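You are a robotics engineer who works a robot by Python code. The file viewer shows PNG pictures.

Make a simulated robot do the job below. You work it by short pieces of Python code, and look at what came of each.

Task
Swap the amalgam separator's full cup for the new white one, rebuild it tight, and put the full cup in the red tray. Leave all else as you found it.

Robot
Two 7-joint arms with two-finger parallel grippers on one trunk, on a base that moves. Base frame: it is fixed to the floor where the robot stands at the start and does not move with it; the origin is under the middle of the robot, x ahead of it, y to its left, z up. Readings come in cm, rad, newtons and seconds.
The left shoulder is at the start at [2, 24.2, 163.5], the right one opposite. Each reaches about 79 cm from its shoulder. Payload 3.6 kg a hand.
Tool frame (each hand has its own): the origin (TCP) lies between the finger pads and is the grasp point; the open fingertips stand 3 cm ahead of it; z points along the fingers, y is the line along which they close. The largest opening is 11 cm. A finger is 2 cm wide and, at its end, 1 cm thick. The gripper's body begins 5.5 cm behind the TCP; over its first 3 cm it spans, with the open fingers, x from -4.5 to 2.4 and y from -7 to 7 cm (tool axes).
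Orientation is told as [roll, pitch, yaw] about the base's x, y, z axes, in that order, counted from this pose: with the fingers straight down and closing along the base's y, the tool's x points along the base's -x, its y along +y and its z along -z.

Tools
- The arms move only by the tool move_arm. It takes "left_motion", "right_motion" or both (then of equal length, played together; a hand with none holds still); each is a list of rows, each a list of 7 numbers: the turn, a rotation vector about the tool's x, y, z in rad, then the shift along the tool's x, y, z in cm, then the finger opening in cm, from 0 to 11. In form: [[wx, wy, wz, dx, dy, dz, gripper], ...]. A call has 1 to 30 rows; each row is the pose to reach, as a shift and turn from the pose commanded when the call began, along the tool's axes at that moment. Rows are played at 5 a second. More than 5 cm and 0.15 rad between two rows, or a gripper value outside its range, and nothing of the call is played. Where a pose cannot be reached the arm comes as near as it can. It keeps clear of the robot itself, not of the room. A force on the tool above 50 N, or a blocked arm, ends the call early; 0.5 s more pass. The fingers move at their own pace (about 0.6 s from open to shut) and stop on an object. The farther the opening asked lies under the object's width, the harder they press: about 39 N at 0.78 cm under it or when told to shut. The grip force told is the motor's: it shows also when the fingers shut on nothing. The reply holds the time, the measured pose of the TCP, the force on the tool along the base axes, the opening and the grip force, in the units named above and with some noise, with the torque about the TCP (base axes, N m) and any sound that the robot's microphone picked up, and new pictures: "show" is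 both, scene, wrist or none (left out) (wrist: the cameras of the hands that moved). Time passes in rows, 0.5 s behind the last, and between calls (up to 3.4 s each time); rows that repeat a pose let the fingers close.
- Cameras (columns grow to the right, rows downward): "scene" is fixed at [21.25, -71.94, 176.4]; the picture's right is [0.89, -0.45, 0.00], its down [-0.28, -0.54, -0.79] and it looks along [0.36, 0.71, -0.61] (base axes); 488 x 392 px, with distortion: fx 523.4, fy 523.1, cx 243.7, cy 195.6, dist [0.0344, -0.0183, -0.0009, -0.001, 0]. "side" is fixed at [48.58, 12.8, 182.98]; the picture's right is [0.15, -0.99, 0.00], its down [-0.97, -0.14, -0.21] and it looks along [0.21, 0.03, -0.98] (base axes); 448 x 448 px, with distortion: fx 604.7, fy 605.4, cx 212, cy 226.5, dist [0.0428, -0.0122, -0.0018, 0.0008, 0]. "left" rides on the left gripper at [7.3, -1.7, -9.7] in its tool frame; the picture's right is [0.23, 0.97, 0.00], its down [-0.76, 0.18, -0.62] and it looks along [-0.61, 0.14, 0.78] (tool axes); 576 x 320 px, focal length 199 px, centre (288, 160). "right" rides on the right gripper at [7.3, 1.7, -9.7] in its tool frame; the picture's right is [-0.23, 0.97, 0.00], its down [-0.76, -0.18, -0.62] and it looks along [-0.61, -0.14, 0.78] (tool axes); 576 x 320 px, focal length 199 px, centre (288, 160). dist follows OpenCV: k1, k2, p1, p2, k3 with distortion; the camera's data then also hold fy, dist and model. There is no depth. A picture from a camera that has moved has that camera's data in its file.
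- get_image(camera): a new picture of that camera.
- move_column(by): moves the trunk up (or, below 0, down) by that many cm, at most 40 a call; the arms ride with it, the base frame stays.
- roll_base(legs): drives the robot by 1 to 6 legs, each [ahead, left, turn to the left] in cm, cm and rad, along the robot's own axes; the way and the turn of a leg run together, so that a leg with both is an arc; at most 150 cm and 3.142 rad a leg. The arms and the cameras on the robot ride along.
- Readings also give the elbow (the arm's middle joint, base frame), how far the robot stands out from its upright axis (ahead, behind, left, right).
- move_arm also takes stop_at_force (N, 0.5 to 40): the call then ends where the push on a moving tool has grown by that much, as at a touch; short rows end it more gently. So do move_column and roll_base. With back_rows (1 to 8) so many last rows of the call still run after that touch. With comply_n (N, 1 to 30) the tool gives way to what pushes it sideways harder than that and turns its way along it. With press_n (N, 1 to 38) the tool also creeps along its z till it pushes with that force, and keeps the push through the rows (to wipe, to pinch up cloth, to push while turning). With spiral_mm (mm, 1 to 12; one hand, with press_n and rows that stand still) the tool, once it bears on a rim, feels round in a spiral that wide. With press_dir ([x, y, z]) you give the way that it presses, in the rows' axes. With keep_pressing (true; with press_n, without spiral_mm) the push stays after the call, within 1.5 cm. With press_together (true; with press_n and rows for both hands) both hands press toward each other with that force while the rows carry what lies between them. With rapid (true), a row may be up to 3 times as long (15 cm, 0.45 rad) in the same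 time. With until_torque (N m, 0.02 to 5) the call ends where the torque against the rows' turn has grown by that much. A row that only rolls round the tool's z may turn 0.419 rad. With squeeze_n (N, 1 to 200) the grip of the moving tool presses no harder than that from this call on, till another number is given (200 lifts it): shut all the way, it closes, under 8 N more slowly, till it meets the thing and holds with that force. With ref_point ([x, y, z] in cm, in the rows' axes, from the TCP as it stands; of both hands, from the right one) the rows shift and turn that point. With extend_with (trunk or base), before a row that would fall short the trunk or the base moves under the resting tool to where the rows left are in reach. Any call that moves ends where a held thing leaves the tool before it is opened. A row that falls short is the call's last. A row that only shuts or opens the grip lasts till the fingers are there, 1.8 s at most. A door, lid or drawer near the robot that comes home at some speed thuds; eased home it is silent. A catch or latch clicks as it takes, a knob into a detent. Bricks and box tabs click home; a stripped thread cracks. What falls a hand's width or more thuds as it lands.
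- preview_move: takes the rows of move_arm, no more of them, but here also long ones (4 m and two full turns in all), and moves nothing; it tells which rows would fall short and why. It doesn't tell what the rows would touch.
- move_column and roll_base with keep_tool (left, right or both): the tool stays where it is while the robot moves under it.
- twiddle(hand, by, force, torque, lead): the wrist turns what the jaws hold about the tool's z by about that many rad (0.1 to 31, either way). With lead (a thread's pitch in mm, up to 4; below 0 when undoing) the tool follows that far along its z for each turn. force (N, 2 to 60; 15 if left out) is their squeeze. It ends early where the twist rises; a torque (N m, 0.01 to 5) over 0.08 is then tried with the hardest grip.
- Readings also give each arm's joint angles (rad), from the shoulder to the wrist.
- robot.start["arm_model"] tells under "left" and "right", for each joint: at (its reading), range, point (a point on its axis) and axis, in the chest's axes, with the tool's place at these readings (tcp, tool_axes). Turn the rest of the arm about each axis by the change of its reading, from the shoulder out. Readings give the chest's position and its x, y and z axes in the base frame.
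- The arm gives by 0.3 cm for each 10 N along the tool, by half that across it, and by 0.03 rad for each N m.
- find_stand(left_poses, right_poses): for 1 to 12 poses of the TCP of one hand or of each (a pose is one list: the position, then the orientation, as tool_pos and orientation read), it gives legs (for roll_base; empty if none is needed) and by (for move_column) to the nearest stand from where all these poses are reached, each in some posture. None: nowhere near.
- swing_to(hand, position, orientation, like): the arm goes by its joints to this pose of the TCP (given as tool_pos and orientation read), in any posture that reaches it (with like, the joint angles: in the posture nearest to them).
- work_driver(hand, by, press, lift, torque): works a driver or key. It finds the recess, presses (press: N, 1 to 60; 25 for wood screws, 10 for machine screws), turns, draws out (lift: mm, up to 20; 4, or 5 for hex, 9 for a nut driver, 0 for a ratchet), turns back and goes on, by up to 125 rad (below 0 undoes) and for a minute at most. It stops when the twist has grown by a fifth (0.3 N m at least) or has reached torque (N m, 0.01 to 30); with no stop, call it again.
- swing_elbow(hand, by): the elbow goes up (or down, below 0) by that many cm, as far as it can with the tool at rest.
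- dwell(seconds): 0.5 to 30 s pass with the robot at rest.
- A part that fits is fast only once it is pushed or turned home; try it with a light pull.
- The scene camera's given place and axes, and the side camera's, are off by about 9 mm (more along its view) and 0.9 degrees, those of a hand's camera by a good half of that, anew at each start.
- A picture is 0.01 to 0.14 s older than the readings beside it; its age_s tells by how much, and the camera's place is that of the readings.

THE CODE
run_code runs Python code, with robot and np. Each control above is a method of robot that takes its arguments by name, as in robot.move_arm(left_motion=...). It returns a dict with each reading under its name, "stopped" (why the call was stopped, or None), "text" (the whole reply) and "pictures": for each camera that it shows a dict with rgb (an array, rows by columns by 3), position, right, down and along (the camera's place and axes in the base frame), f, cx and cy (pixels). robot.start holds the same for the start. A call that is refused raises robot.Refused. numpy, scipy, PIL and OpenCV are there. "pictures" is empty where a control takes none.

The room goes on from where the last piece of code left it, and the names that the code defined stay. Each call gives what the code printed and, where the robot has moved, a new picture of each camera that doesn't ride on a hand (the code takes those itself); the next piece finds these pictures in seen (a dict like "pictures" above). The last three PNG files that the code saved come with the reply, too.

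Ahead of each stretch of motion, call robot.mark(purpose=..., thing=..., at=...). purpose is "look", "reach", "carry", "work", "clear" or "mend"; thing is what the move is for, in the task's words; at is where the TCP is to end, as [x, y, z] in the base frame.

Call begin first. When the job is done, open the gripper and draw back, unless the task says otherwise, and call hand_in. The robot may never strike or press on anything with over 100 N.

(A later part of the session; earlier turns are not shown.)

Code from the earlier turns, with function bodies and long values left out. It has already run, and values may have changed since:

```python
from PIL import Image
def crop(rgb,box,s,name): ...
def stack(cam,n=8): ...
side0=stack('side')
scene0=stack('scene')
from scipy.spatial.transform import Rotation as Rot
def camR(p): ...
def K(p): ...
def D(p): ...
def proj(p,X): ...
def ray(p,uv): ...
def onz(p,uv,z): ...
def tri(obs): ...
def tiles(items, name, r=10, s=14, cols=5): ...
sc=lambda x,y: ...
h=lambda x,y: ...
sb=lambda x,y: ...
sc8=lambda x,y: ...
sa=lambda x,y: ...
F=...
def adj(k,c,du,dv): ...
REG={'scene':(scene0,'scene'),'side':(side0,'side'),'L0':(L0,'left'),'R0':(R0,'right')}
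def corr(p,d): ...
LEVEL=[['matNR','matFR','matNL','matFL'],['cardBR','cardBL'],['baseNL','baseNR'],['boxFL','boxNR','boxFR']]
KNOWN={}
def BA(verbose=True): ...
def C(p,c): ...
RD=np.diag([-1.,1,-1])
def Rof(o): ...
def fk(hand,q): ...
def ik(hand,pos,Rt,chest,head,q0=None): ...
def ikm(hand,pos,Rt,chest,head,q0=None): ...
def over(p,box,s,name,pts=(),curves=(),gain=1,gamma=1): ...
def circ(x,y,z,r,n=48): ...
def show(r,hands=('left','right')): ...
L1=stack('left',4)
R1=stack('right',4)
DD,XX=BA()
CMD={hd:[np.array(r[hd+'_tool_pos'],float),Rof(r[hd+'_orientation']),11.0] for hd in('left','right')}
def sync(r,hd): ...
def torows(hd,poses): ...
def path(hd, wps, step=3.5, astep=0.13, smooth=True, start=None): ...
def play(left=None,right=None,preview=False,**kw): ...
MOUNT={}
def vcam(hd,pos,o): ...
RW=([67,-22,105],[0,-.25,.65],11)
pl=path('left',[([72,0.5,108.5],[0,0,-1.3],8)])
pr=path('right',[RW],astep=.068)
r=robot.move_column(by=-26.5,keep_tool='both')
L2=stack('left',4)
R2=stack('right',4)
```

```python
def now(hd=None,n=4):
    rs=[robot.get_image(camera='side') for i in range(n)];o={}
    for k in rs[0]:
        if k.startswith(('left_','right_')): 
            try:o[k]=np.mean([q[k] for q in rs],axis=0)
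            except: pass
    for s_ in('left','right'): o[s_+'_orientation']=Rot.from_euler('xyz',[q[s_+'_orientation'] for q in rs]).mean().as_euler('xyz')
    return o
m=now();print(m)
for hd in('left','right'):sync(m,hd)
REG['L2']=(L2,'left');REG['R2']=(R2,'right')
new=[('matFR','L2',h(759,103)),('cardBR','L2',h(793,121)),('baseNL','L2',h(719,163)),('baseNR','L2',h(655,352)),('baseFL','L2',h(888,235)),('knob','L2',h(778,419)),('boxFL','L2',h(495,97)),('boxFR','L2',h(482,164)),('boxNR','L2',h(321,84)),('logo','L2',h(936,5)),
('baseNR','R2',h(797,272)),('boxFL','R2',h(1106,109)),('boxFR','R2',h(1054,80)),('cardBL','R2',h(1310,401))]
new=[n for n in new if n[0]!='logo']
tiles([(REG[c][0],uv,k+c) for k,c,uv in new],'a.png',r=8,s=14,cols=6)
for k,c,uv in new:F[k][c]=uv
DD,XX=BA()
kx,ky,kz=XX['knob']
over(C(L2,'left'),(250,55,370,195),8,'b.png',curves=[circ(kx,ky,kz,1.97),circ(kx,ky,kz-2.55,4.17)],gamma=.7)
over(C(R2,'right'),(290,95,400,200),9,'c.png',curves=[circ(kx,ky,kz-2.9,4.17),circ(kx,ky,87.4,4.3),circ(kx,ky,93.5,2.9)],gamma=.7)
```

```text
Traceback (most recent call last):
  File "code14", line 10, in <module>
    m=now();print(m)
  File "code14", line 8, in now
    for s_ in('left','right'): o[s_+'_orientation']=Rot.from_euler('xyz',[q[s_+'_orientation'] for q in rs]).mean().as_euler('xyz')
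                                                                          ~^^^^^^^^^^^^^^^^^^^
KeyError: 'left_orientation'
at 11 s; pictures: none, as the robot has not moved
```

```python
q=robot.get_image(camera='left');print(q.keys(),q['text'])
print([robot.get_image(camera='left')['pictures']['left']['position'] for i in range(3)])
for hd in('left','right'):sync(r,hd)
REG['L2']=(L2,'left');REG['R2']=(R2,'right')
new=[('matFR','L2',h(759,103)),('cardBR','L2',h(793,121)),('baseNL','L2',h(719,163)),('baseNR','L2',h(655,352)),('baseFL','L2',h(888,235)),('knob','L2',h(778,419)),('boxFL','L2',h(495,97)),('boxFR','L2',h(482,164)),('boxNR','L2',h(321,84)),
('baseNR','R2',h(797,272)),('boxFL','R2',h(1106,109)),('boxFR','R2',h(1054,80)),('cardBL','R2',h(1310,401))]
tiles([(REG[c][0],uv,k+c) for k,c,uv in new],'a.png',r=8,s=14,cols=6)
for k,c,uv in new:F[k][c]=uv
DD,XX=BA()
kx,ky,kz=XX['knob']
over(C(L2,'left'),(250,55,370,195),8,'b.png',curves=[circ(kx,ky,kz,1.97),circ(kx,ky,kz-2.55,4.17)],gamma=.7)
over(C(R2,'right'),(290,95,400,200),9,'c.png',curves=[circ(kx,ky,kz-2.9,4.17),circ(kx,ky,87.4,4.3),circ(kx,ky,93.5,2.9)],gamma=.7)
```

```text
dict_keys(['stopped', 'text', 'taken', 'pictures']) taken
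[array([ 68.22,   7.07, 118.4 ]), array([ 68.22,   7.07, 118.4 ]), array([ 68.22,   7.07, 118.4 ])]
cost 37.249321102966825 96 max 2.4230746562936303
scene [ 0.006  0.012 -0.008  0.363  0.218  0.734]
side [ 0.008 -0.013 -0.005 -0.41   0.263 -0.251]
left [ 0.008  0.01  -0.012  0.313 -0.155  0.145]
right [ 0.006  0.004 -0.003 -0.2    0.006 -0.236]
matNR [51.28 -0.28 85.12] [0.07 0.06 0.18]
matFR [72.6   4.74 85.11] [0.06 0.06 0.18]
matNL [44.38 28.74 85.11] [0.1  0.1  0.19]
matFL [65.73 33.89 85.11] [0.1  0.11 0.19]
cardTR [ 89.65   6.92 111.24] [0.14 0.13 0.23]
cardBR [74.72  4.88 85.02] [0.07 0.06 0.2 ]
cardBL [68.89 46.81 85.03] [0.1  0.15 0.2 ]
baseNL [71.97  1.17 87.05] [0.06 0.05 0.18]
baseNR [ 74.1  -12.38  87.05] [0.06 0.06 0.18]
knob [ 78.57  -4.79 100.06] [0.09 0.09 0.2 ]
cup [60.58 27.02 91.41] [0.08 0.09 0.2 ]
boxFL [59.46 -2.11 85.95] [0.05 0.06 0.17]
boxNR [51.04 -6.37 85.95] [0.06 0.06 0.17]
boxFR [59.65 -6.06 85.95] [0.05 0.06 0.17]
baseFL [83.25  2.89 87.05] [0.08 0.08 0.18]
cardTL [ 83.71  48.58 111.24] [0.28 0.49 0.23]
logo [76.47 12.88 90.02] [0.08 0.09 0.2 ]
fing [ 36.06 -26.14 109.8 ] [0.11 0.13 0.14]
at 11 s; pictures: a.png, b.png, c.png
```

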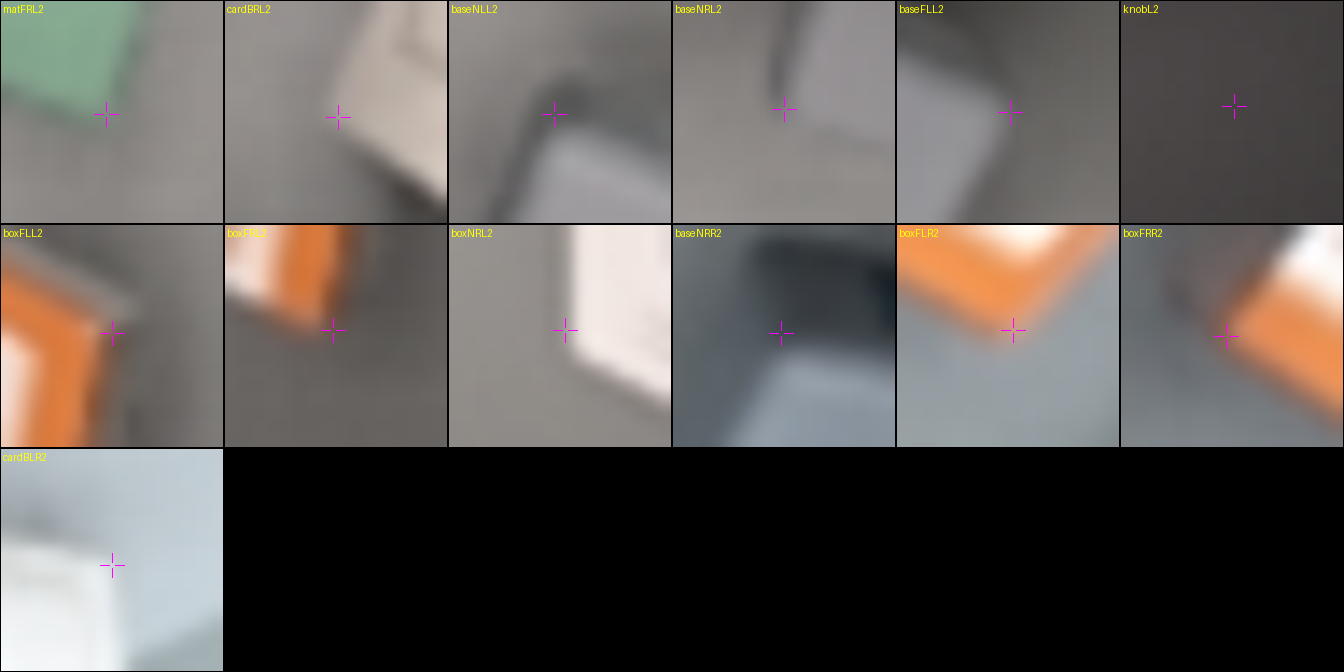

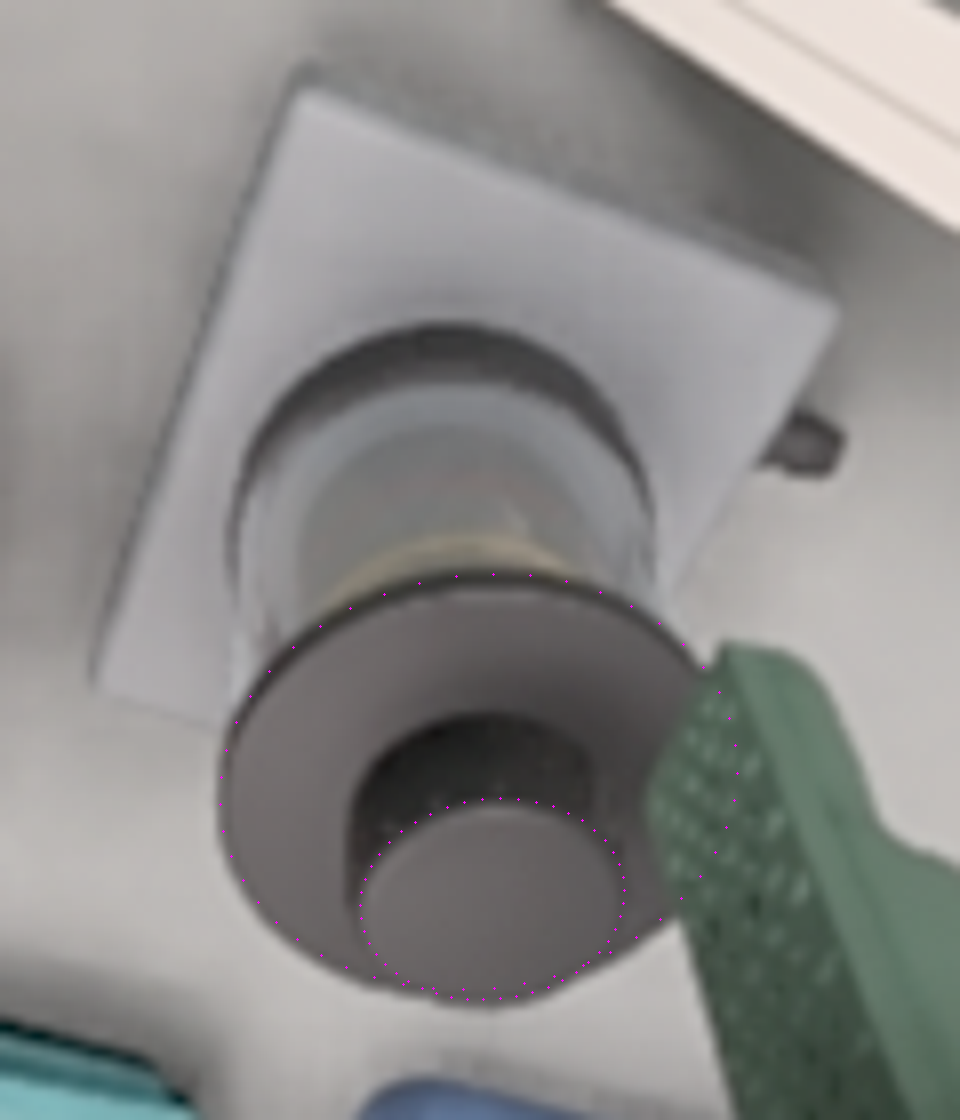

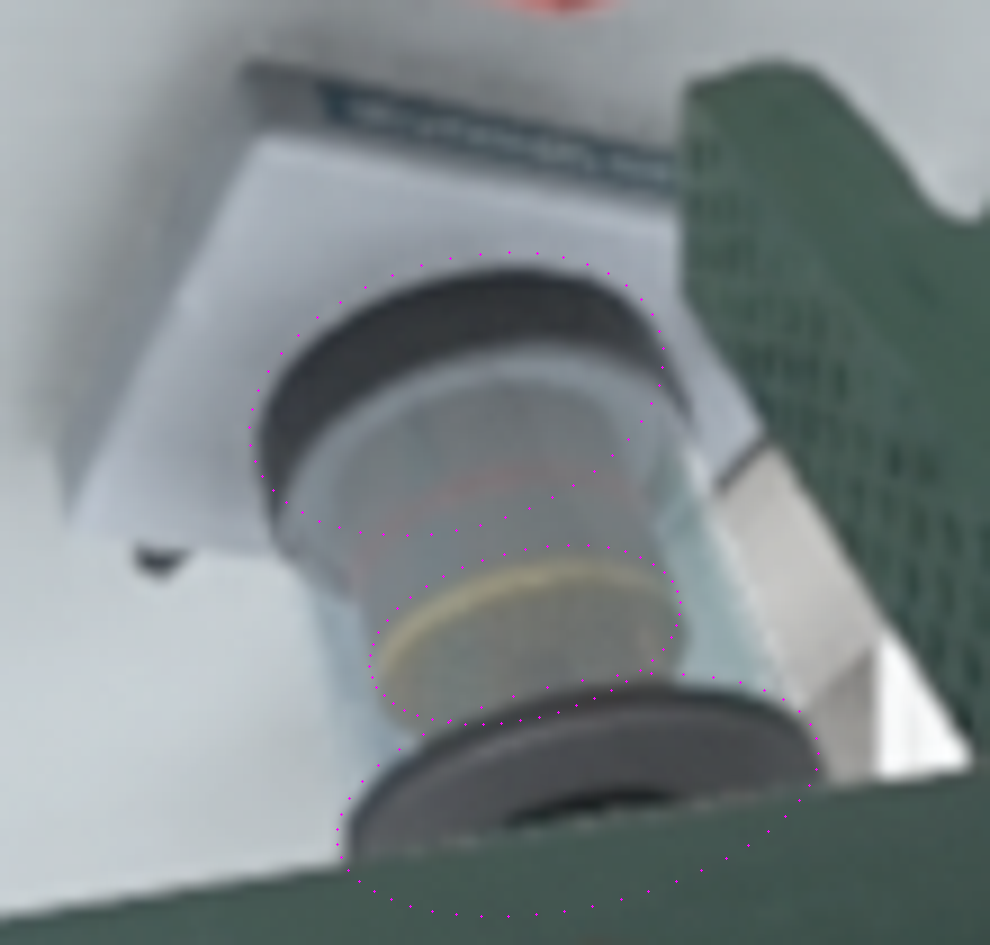

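```python
for a in [('matFR','L2',0,1.3),('cardBR','L2',-.3,.2),('baseNL','L2',0,1.1),('baseNR','L2',0,.3),('baseFL','L2',0,-.3),('knob','L2',0,.7),('boxFL','L2',-.6,-.2),('boxFR','L2',-1,.5),('boxNR','L2',.4,1.6),('baseNR','R2',0,1.2),('boxFL','R2',-.5,1.2),('boxFR','R2',-.2,0),('cardBL','R2',0,-.4)]: adj(*a)
DD,XX=BA(False);print(XX['knob'],DD)
kx,ky,kz=XX['knob']
pl=path('left',[([kx,ky,104.6],[0,0,-3.75],6.5)],astep=.142)
play(left=pl,preview=True)
robot.mark(purpose='reach',thing='amalgam separator housing knob',at=[kx,ky,100.9])
r=play(left=pl)
L3=stack('left',4)
over(C(L3,'left'),(0,0,576,320),2.5,'a.png')
over(C(L3,'left'),(210,30,360,200),7,'b.png',curves=[circ(kx,ky,kz,1.97),circ(kx,ky,kz-2.45,4.17)],gamma=.7)
```

```text
[ 78.55340017  -4.81377807 100.26420493] {'scene': array([ 0.0066558 ,  0.01228635, -0.00830652,  0.32068358,  0.23214565,
        0.6480452 ]), 'side': array([ 0.00707476, -0.01260366, -0.00537257, -0.40106655,  0.18705094,
       -0.39769416]), 'left': array([ 0.00531319,  0.00982115, -0.01175928,  0.29868001, -0.15386015,
       -0.03924408]), 'right': array([ 4.30167127e-03,  2.67063267e-03, -2.39071061e-05, -1.60496422e-01,
       -4.46047662e-02, -4.60089064e-01])}
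19 rows: every row is in reach
t 15.0 stopped: None
  left [78.75, -4.74, 104.68] [-0.003, -0.006, 2.532] F [-0.3, 0.1, 0.4] M [-0.01, -0.02, 0.03] w 6.48 g 0.0 q [0.951, -0.066, -0.915, 0.977, 1.353, -2.061, -2.288] elb [56.77, 13.97, 123.03]
  > left joints allow a turn about the tool's z of: [0.698, -4.363]
at 15 s; pictures: scene, side, a.png, b.png
```

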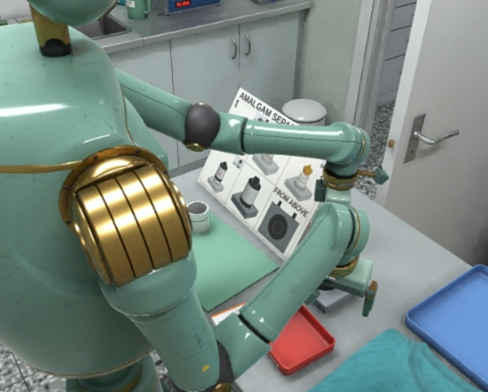

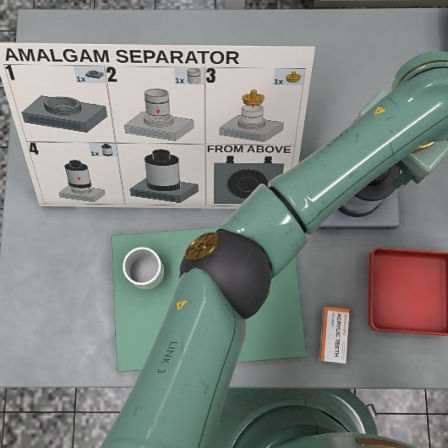

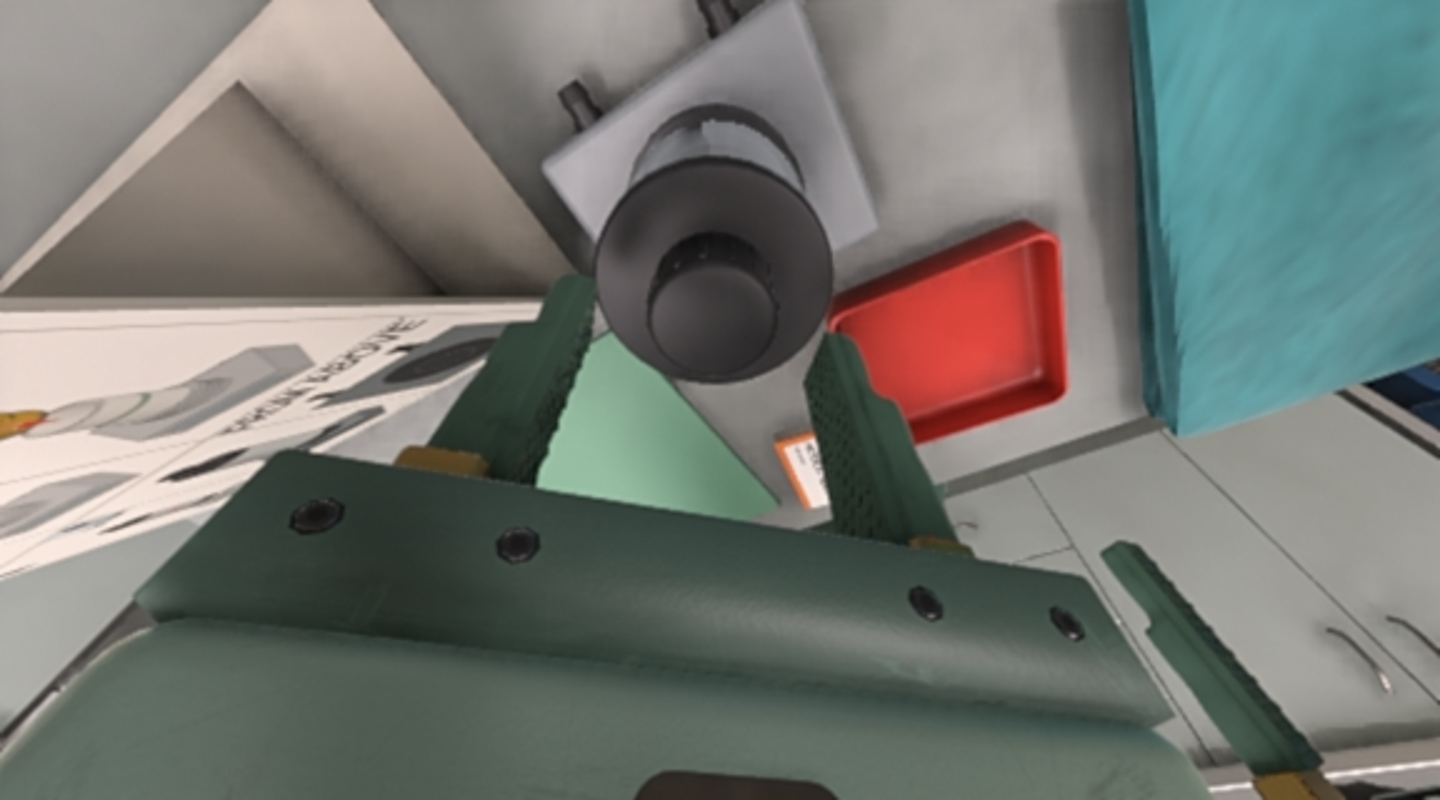

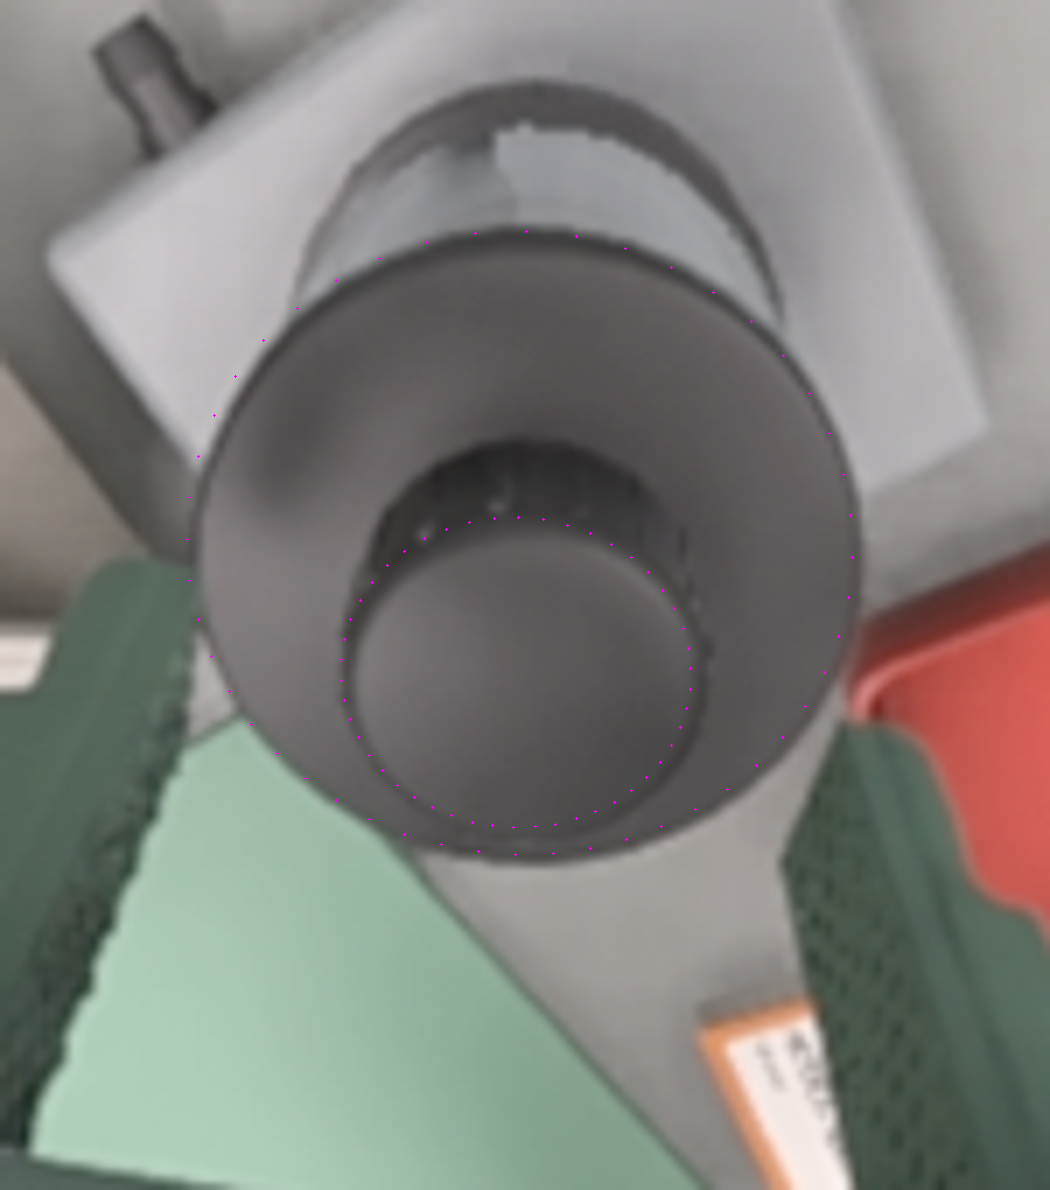

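```python
REG['L3']=(L3,'left')
b7=lambda x,y:(210+x/7,30+y/7)
F['knob']['L3']=tuple(proj(C(L3,'left'),XX['knob'])[0]+[0.9,2.0])
F['baseFL']['L3']=b7(43,256);F['baseNR']['L3']=b7(993,428);F['matNR']['L3']=h(782,508);F['boxFL']['L3']=b7(698,1026);F['matFR']['L3']=b7(243,714)
tp=np.array(r['left_tool_pos']);tR=Rof(r['left_orientation'])
for sx in(1,-1):
  for sy in(1,-1): print(sx,sy,(proj(C(L3,'left'),tp+tR@[sx*1,sy*3.24,3])[0]-[210,30])*7)
DD,XX=BA();kx,ky,kz=XX['knob']
for sx in(1,-1):
  for sy in(1,-1): print(sx,sy,(proj(C(L3,'left'),tp+tR@[sx*1,sy*3.24,3])[0]-[210,30])*7)
over(C(L3,'left'),(210,30,360,200),7,'b.png',curves=[circ(kx,ky,kz,1.97),circ(kx,ky,kz-2.45,4.17),circ(kx,ky,kz-2.45,2.05),circ(kx,ky,87.4,4.25)]+[np.array([tp+tR@[sx*1,sy*3.24,3] for sx in(1,0,-1) for sy in(1,-1)])],gamma=.7)
print((XX['baseFL']+XX['baseNR'])/2)
```

```text
1 1 [825.41479324 724.11316875]
1 -1 [194.20984149 583.41042455]
-1 1 [760.7988234  874.46588757]
-1 -1 [177.05472167 755.31416975]
cost 40.908458278543506 108 max 2.686743199530781
scene [ 0.007  0.013 -0.008  0.225  0.281  0.703]
side [ 0.007 -0.012 -0.005 -0.439  0.18  -0.328]
left [ 0.004  0.011 -0.011  0.216 -0.193 -0.057]
right [ 0.005  0.003  0.001 -0.152 -0.052 -0.48 ]
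matNR [51.18 -0.35 85.49] [0.06 0.05 0.18]
matFR [72.54  4.68 85.48] [0.04 0.05 0.18]
matNL [44.36 28.61 85.48] [0.09 0.09 0.18]
matFL [65.69 33.71 85.48] [0.09 0.1  0.18]
cardTR [ 89.52   6.86 111.51] [0.12 0.11 0.21]
cardBR [74.63  4.83 85.33] [0.06 0.05 0.19]
cardBL [68.86 46.63 85.33] [0.09 0.14 0.2 ]
baseNL [71.89  1.1  87.4 ] [0.05 0.04 0.17]
baseNR [ 73.98 -12.42  87.4 ] [0.05 0.05 0.17]
knob [ 78.46  -4.79 100.35] [0.04 0.04 0.17]
cup [60.55 26.91 91.68] [0.07 0.09 0.19]
boxFL [59.41 -2.14 86.18] [0.04 0.04 0.16]
boxNR [51.03 -6.44 86.18] [0.05 0.05 0.17]
boxFR [59.52 -6.13 86.19] [0.05 0.05 0.16]
baseFL [83.08  2.86 87.4 ] [0.05 0.05 0.17]
cardTL [ 83.66  48.5  111.51] [0.27 0.48 0.21]
logo [76.39 12.78 90.34] [0.07 0.08 0.19]
fing [ 36.04 -26.08 109.83] [0.11 0.13 0.14]
1 1 [831.84544192 726.51005187]
1 -1 [201.77361223 586.71519808]
-1 1 [766.83522785 876.42864588]
-1 -1 [184.09032515 758.13433847]
[78.53060881 -4.78120252 87.40278829]
at 15 s; pictures: b.png
```

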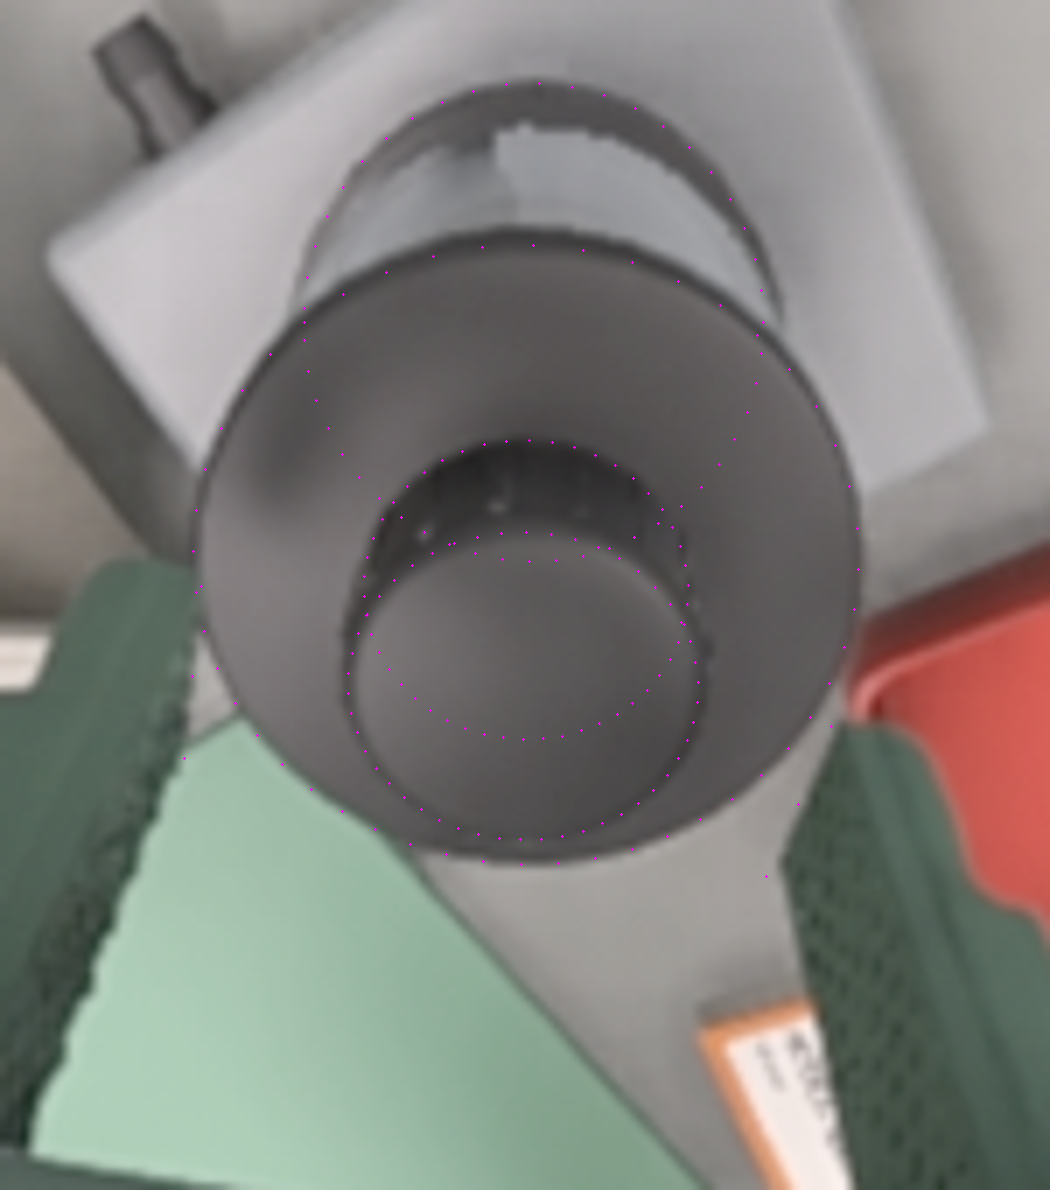

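```python
AX=np.array([78.48,-4.79]);sync(r,'left')
pl=path('left',[([*AX,101.4],[0,0,-3.75],5.4)],step=1.6)
pl+=[(pl[-1][0],pl[-1][1],5.4),(pl[-1][0],pl[-1][1],0),(pl[-1][0],pl[-1][1],0),(pl[-1][0],pl[-1][1],0)]
r=play(left=pl)
R3=stack('right',2);S3=stack('side',2)
```

```text
t 17.0 stopped: None
  left [78.34, -4.74, 101.42] [-0.002, 0.005, 2.538] F [2.3, 0.8, 3.3] M [0.03, 0.04, 0.01] w 4.05 g 38.6 q [0.92, -0.073, -0.941, 0.918, 1.272, -1.929, -2.368] elb [56.03, 13.81, 122.14]
  > left joints allow a turn about the tool's z of: [0.524, -4.189]
at 17 s; pictures: scene, side
```

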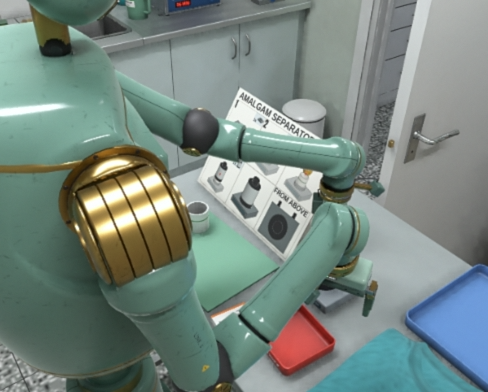

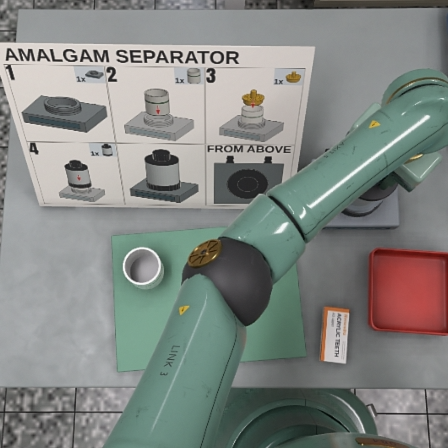

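```python
CMD['left'][0]=np.array([78.32,-4.78,101.37]);CMD['left'][1]=Rof([0,0.005,2.536])
def screw(hd,ang,pitch,step=0.14,ax=None,extra=0):
    # turn about the separator's upright axis; ang>0 is anticlockwise from above
    p,R,g=CMD[hd];ax=np.r_[AX if ax is None else ax,p[2]];n=int(np.ceil(abs(ang)/step));out=[]
    for i in range(1,n+1):
        a=ang*i/n;Q=Rot.from_euler('z',a).as_matrix()
        out.append((ax+Q@(p-ax)+[0,0,pitch*a/2/np.pi+extra*i/n],Q@R,g))
    return out
robot.mark(purpose='work',thing='amalgam separator housing (unscrew)',at=[*AX,101.7])
r=play(left=screw('left',0.25,0.3,step=0.05),until_torque=2.0)
R4=stack('right',2);S4=stack('side',2)
def pair(ps,box,s,name,gamma=.8):
    ims=[over(p,box,s,name,gamma=gamma) for p in ps];o=Image.new('RGB',(sum(i.width for i in ims),ims[0].height))
    for k,i in enumerate(ims):o.paste(i,(k*i.width,0))
    o.save(name)
pair([R3,R4],(290,95,400,200),6,'a.png');pair([S3,S4],(300,140,420,240),6,'b.png')
```

```text
t 18.4 stopped: None
  left [78.34, -4.75, 101.43] [-0.002, 0.004, 2.78] F [2.1, 1.3, 3.9] M [0.0, 0.06, -0.21] w 4.05 g 38.5 q [0.911, -0.08, -0.918, 0.92, 1.253, -1.941, -2.129] elb [55.77, 13.32, 121.77]
  > left joints allow a turn about the tool's z of: [0.873, -3.84]
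at 18 s; pictures: scene, side, a.png, b.png
```

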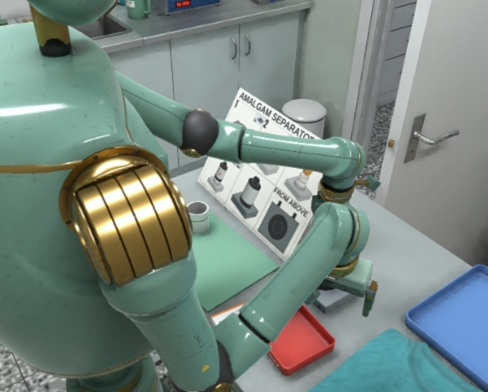

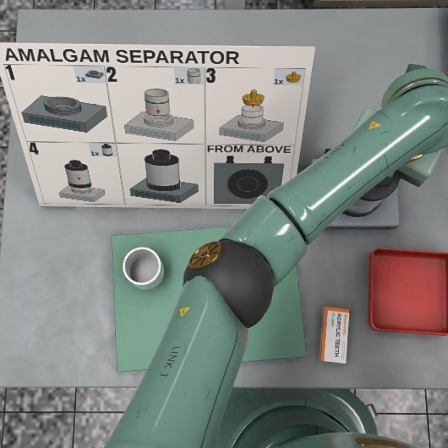

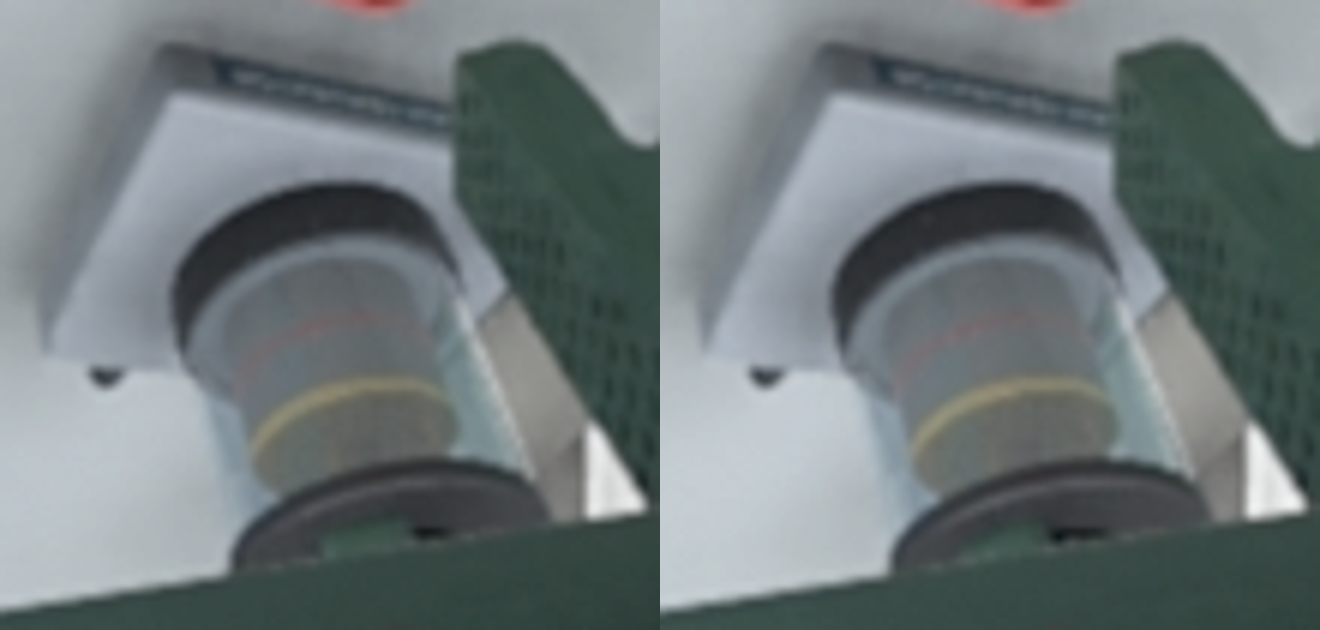

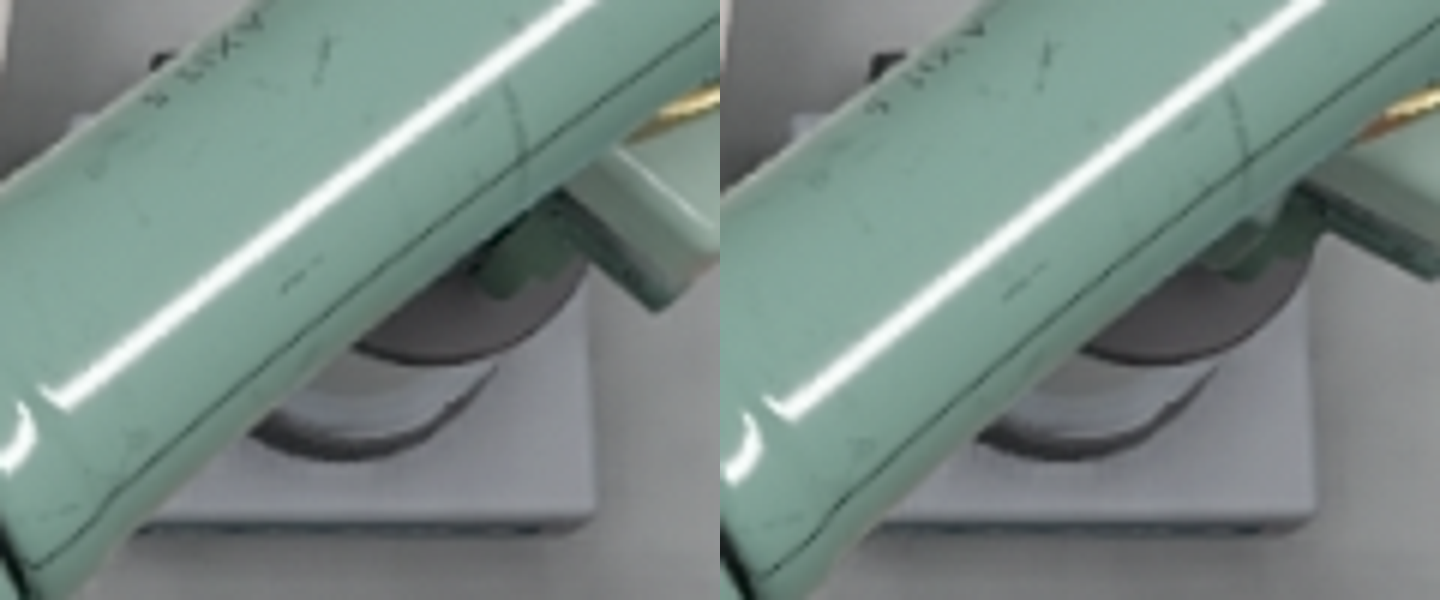

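```python
pl=screw('left',3.75,0.3,step=0.145,extra=0.2)
play(left=pl,preview=True)
r=play(left=pl,until_torque=1.5)
R5=stack('right',2);L5=stack('left',2)
pair([R3,R5],(290,95,400,200),6,'a.png');over(L5,(150,0,450,220),4,'b.png');
```

```text
26 rows: left hand would fall short: row 22, 23, 24, 25, 26 (row 22: joint 7 at its end (1 is at the shoulder); short by 0.0 cm and 2.199 rad; another posture of the arm reaches the last pose; with extend_with the robot looks for a place from which the rows are in reach)
t 23.9 stopped: None
  left [78.44, -4.7, 101.57] [0.0, 0.012, 0.247] F [-2.9, -2.7, -1.0] M [0.06, 0.01, -0.02] w 4.05 g 39.0 q [0.771, -0.284, -0.387, 0.897, 0.787, -2.087, 1.438] elb [52.67, 8.53, 120.42]
  > left joints allow a turn about the tool's z of: [4.538, -0.698]
at 24 s; pictures: scene, side, a.png, b.png
```

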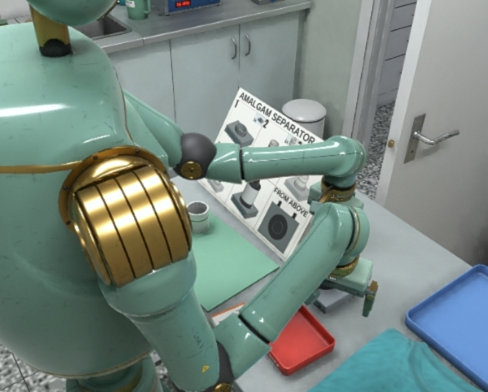

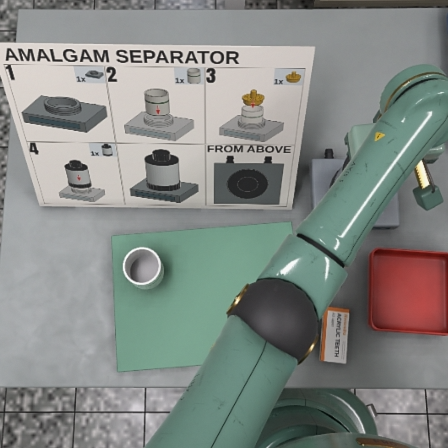

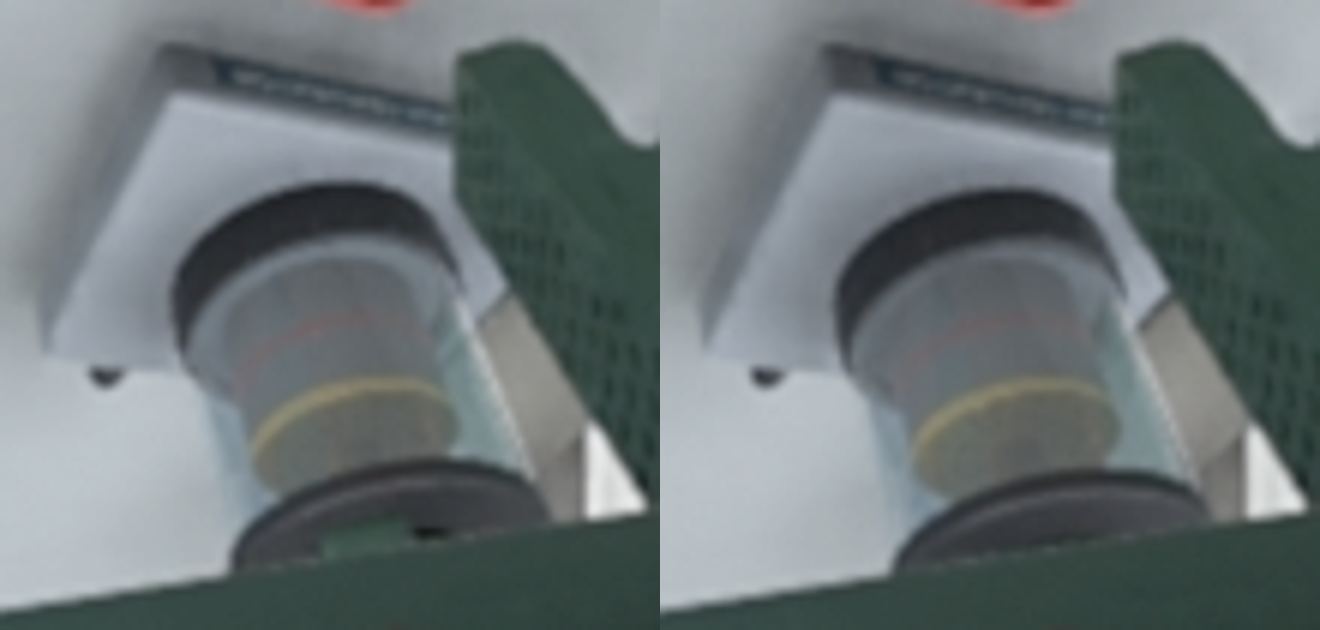

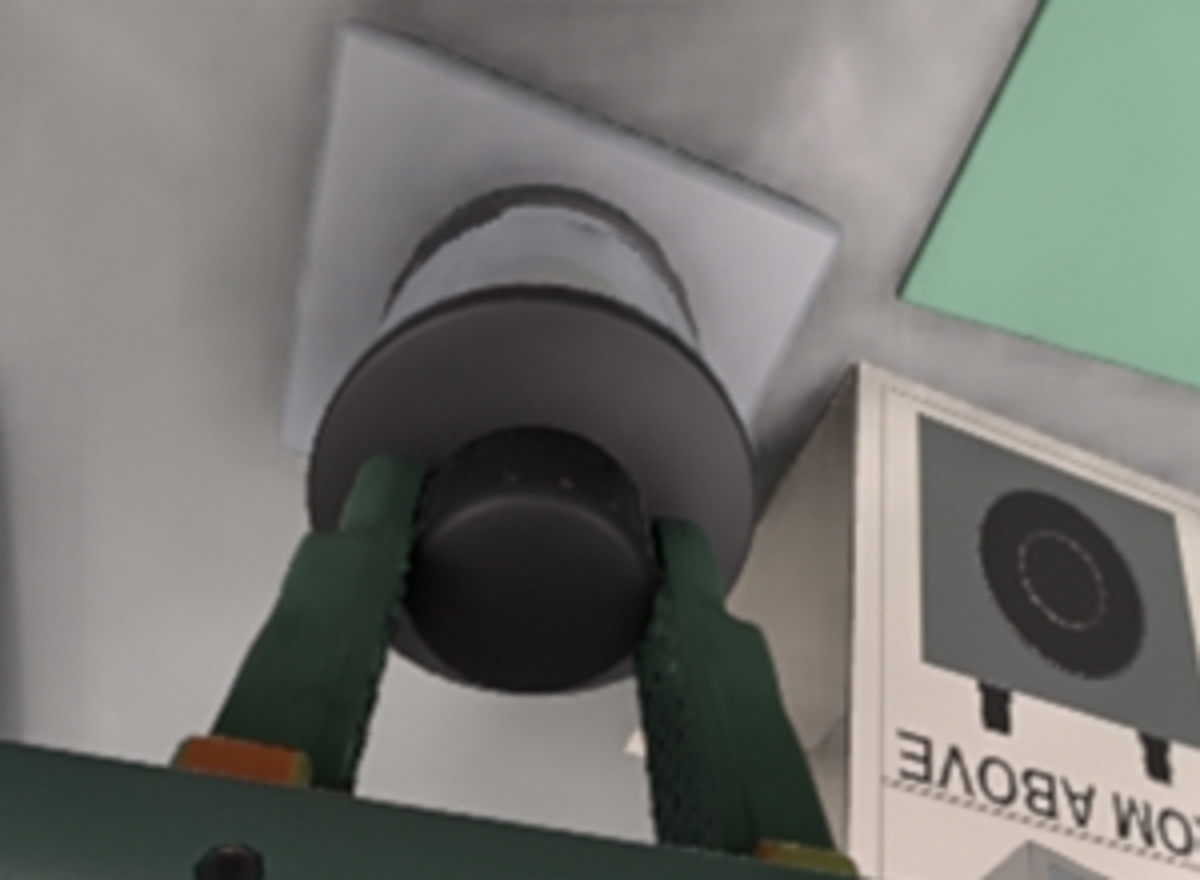

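```python
def torows(hd,poses):
    p0,R0_,_=CMD[hd];out=[];prev=np.zeros(3)
    for p,R,g in poses:
        v=Rot.from_matrix(R0_.T@R).as_rotvec();a=np.linalg.norm(v)
        if a>1e-6:
            v2=v*(a-2*np.pi)/a
            if np.linalg.norm(v2-prev)<np.linalg.norm(v-prev):v=v2
        prev=v;out.append([float(x) for x in np.r_[v,R0_.T@(np.array(p)-p0),g]])
    return out
print(CMD['left'][0],Rot.from_matrix(CMD['left'][1]@RD).as_euler('xyz'))
AX=np.array([78.42,-4.76])
pl=path('left',[([*AX,CMD['left'][0][2]+0.25],[0,0,0.8],0)],smooth=False,astep=.14);pl+=[pl[-1]]*2
r=play(left=pl)
R6=stack('right',2)
pair([R5,R6],(290,95,400,200),6,'a.png')
```

```text
[ 78.592151    -4.67544804 101.76098593] [-2.77555756e-17  5.00000000e-03  2.52814693e-01]
t 25.1 stopped: None
  left [78.41, -4.69, 101.61] [0.0, 0.006, 0.8] F [-0.2, 2.8, -4.7] M [-0.14, 0.01, -0.04] w 4.05 g 38.7 q [0.773, -0.262, -0.44, 0.911, 0.833, -2.086, 2.018] elb [52.9, 9.05, 120.07]
  > left joints allow a turn about the tool's z of: [5.236, -0.698]
at 25 s; pictures: scene, side, a.png
```

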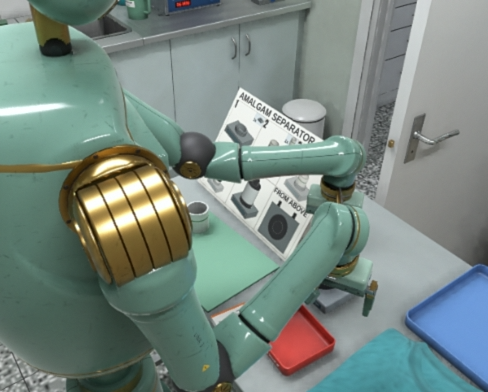

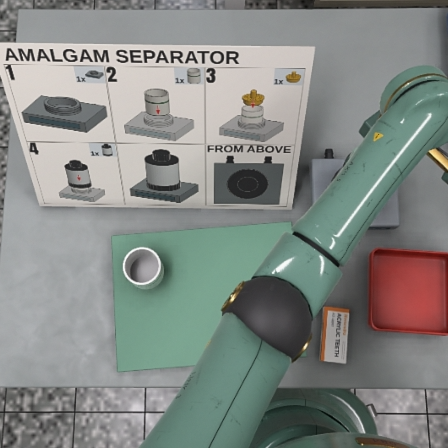

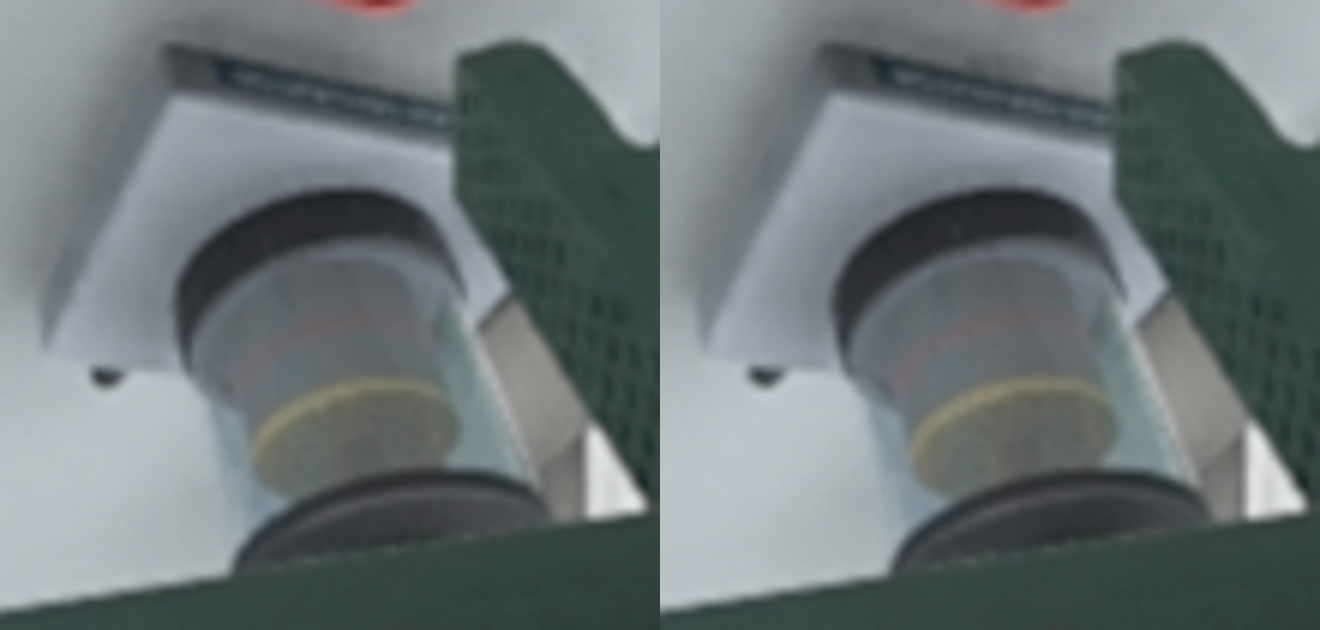

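```python
AX=np.array([78.42,-4.72])
def roll(p,y0,y1,g,step=0.4):
    n=int(np.ceil(abs(y1-y0)/step));return [(np.array(p,float),Rof([0,0,y0+(y1-y0)*i/n]),g) for i in range(1,n+1)]
def hold(pose,g,n): return [(np.array(pose[0],float),pose[1],g)]*n
p=[*AX,101.58]
pl=[(np.array(p),Rof([0,0,.8]),0)]+hold((p,Rof([0,0,.8])),5.4,1)+roll(p,0.8,-3.6,5.4);pl+=hold(pl[-1],5.4,1)+hold(pl[-1],0,2)
r=play(left=pl)
if not r['stopped']:
    r=play(left=screw('left',3.6,0.3,step=0.145,extra=0.45),until_torque=1.0)
R7=stack('right',2)
pair([R6,R7],(290,95,400,200),6,'a.png')
```

```text
t 29.1 stopped: None
  left [78.55, -4.63, 101.56] [0.0, 0.001, 2.684] F [1.6, -0.8, 1.0] M [-0.02, -0.05, -0.03] w 4.08 g 38.7 q [0.935, -0.066, -0.972, 0.915, 1.304, -1.922, -2.215] elb [56.49, 13.93, 122.64]
  > left joints allow a turn about the tool's z of: [0.698, -5.236]
t 34.5 stopped: None
  left [78.6, -4.74, 101.68] [-0.001, 0.0, 0.007] F [3.2, -2.1, -8.1] M [-0.02, -0.03, 0.01] w 4.08 g 38.7 q [0.801, -0.201, -0.581, 0.923, 0.97, -2.068, 1.29] elb [53.9, 10.88, 120.36]
  > left joints allow a turn about the tool's z of: [4.363, -1.571]
at 34 s; pictures: scene, side, a.png
```

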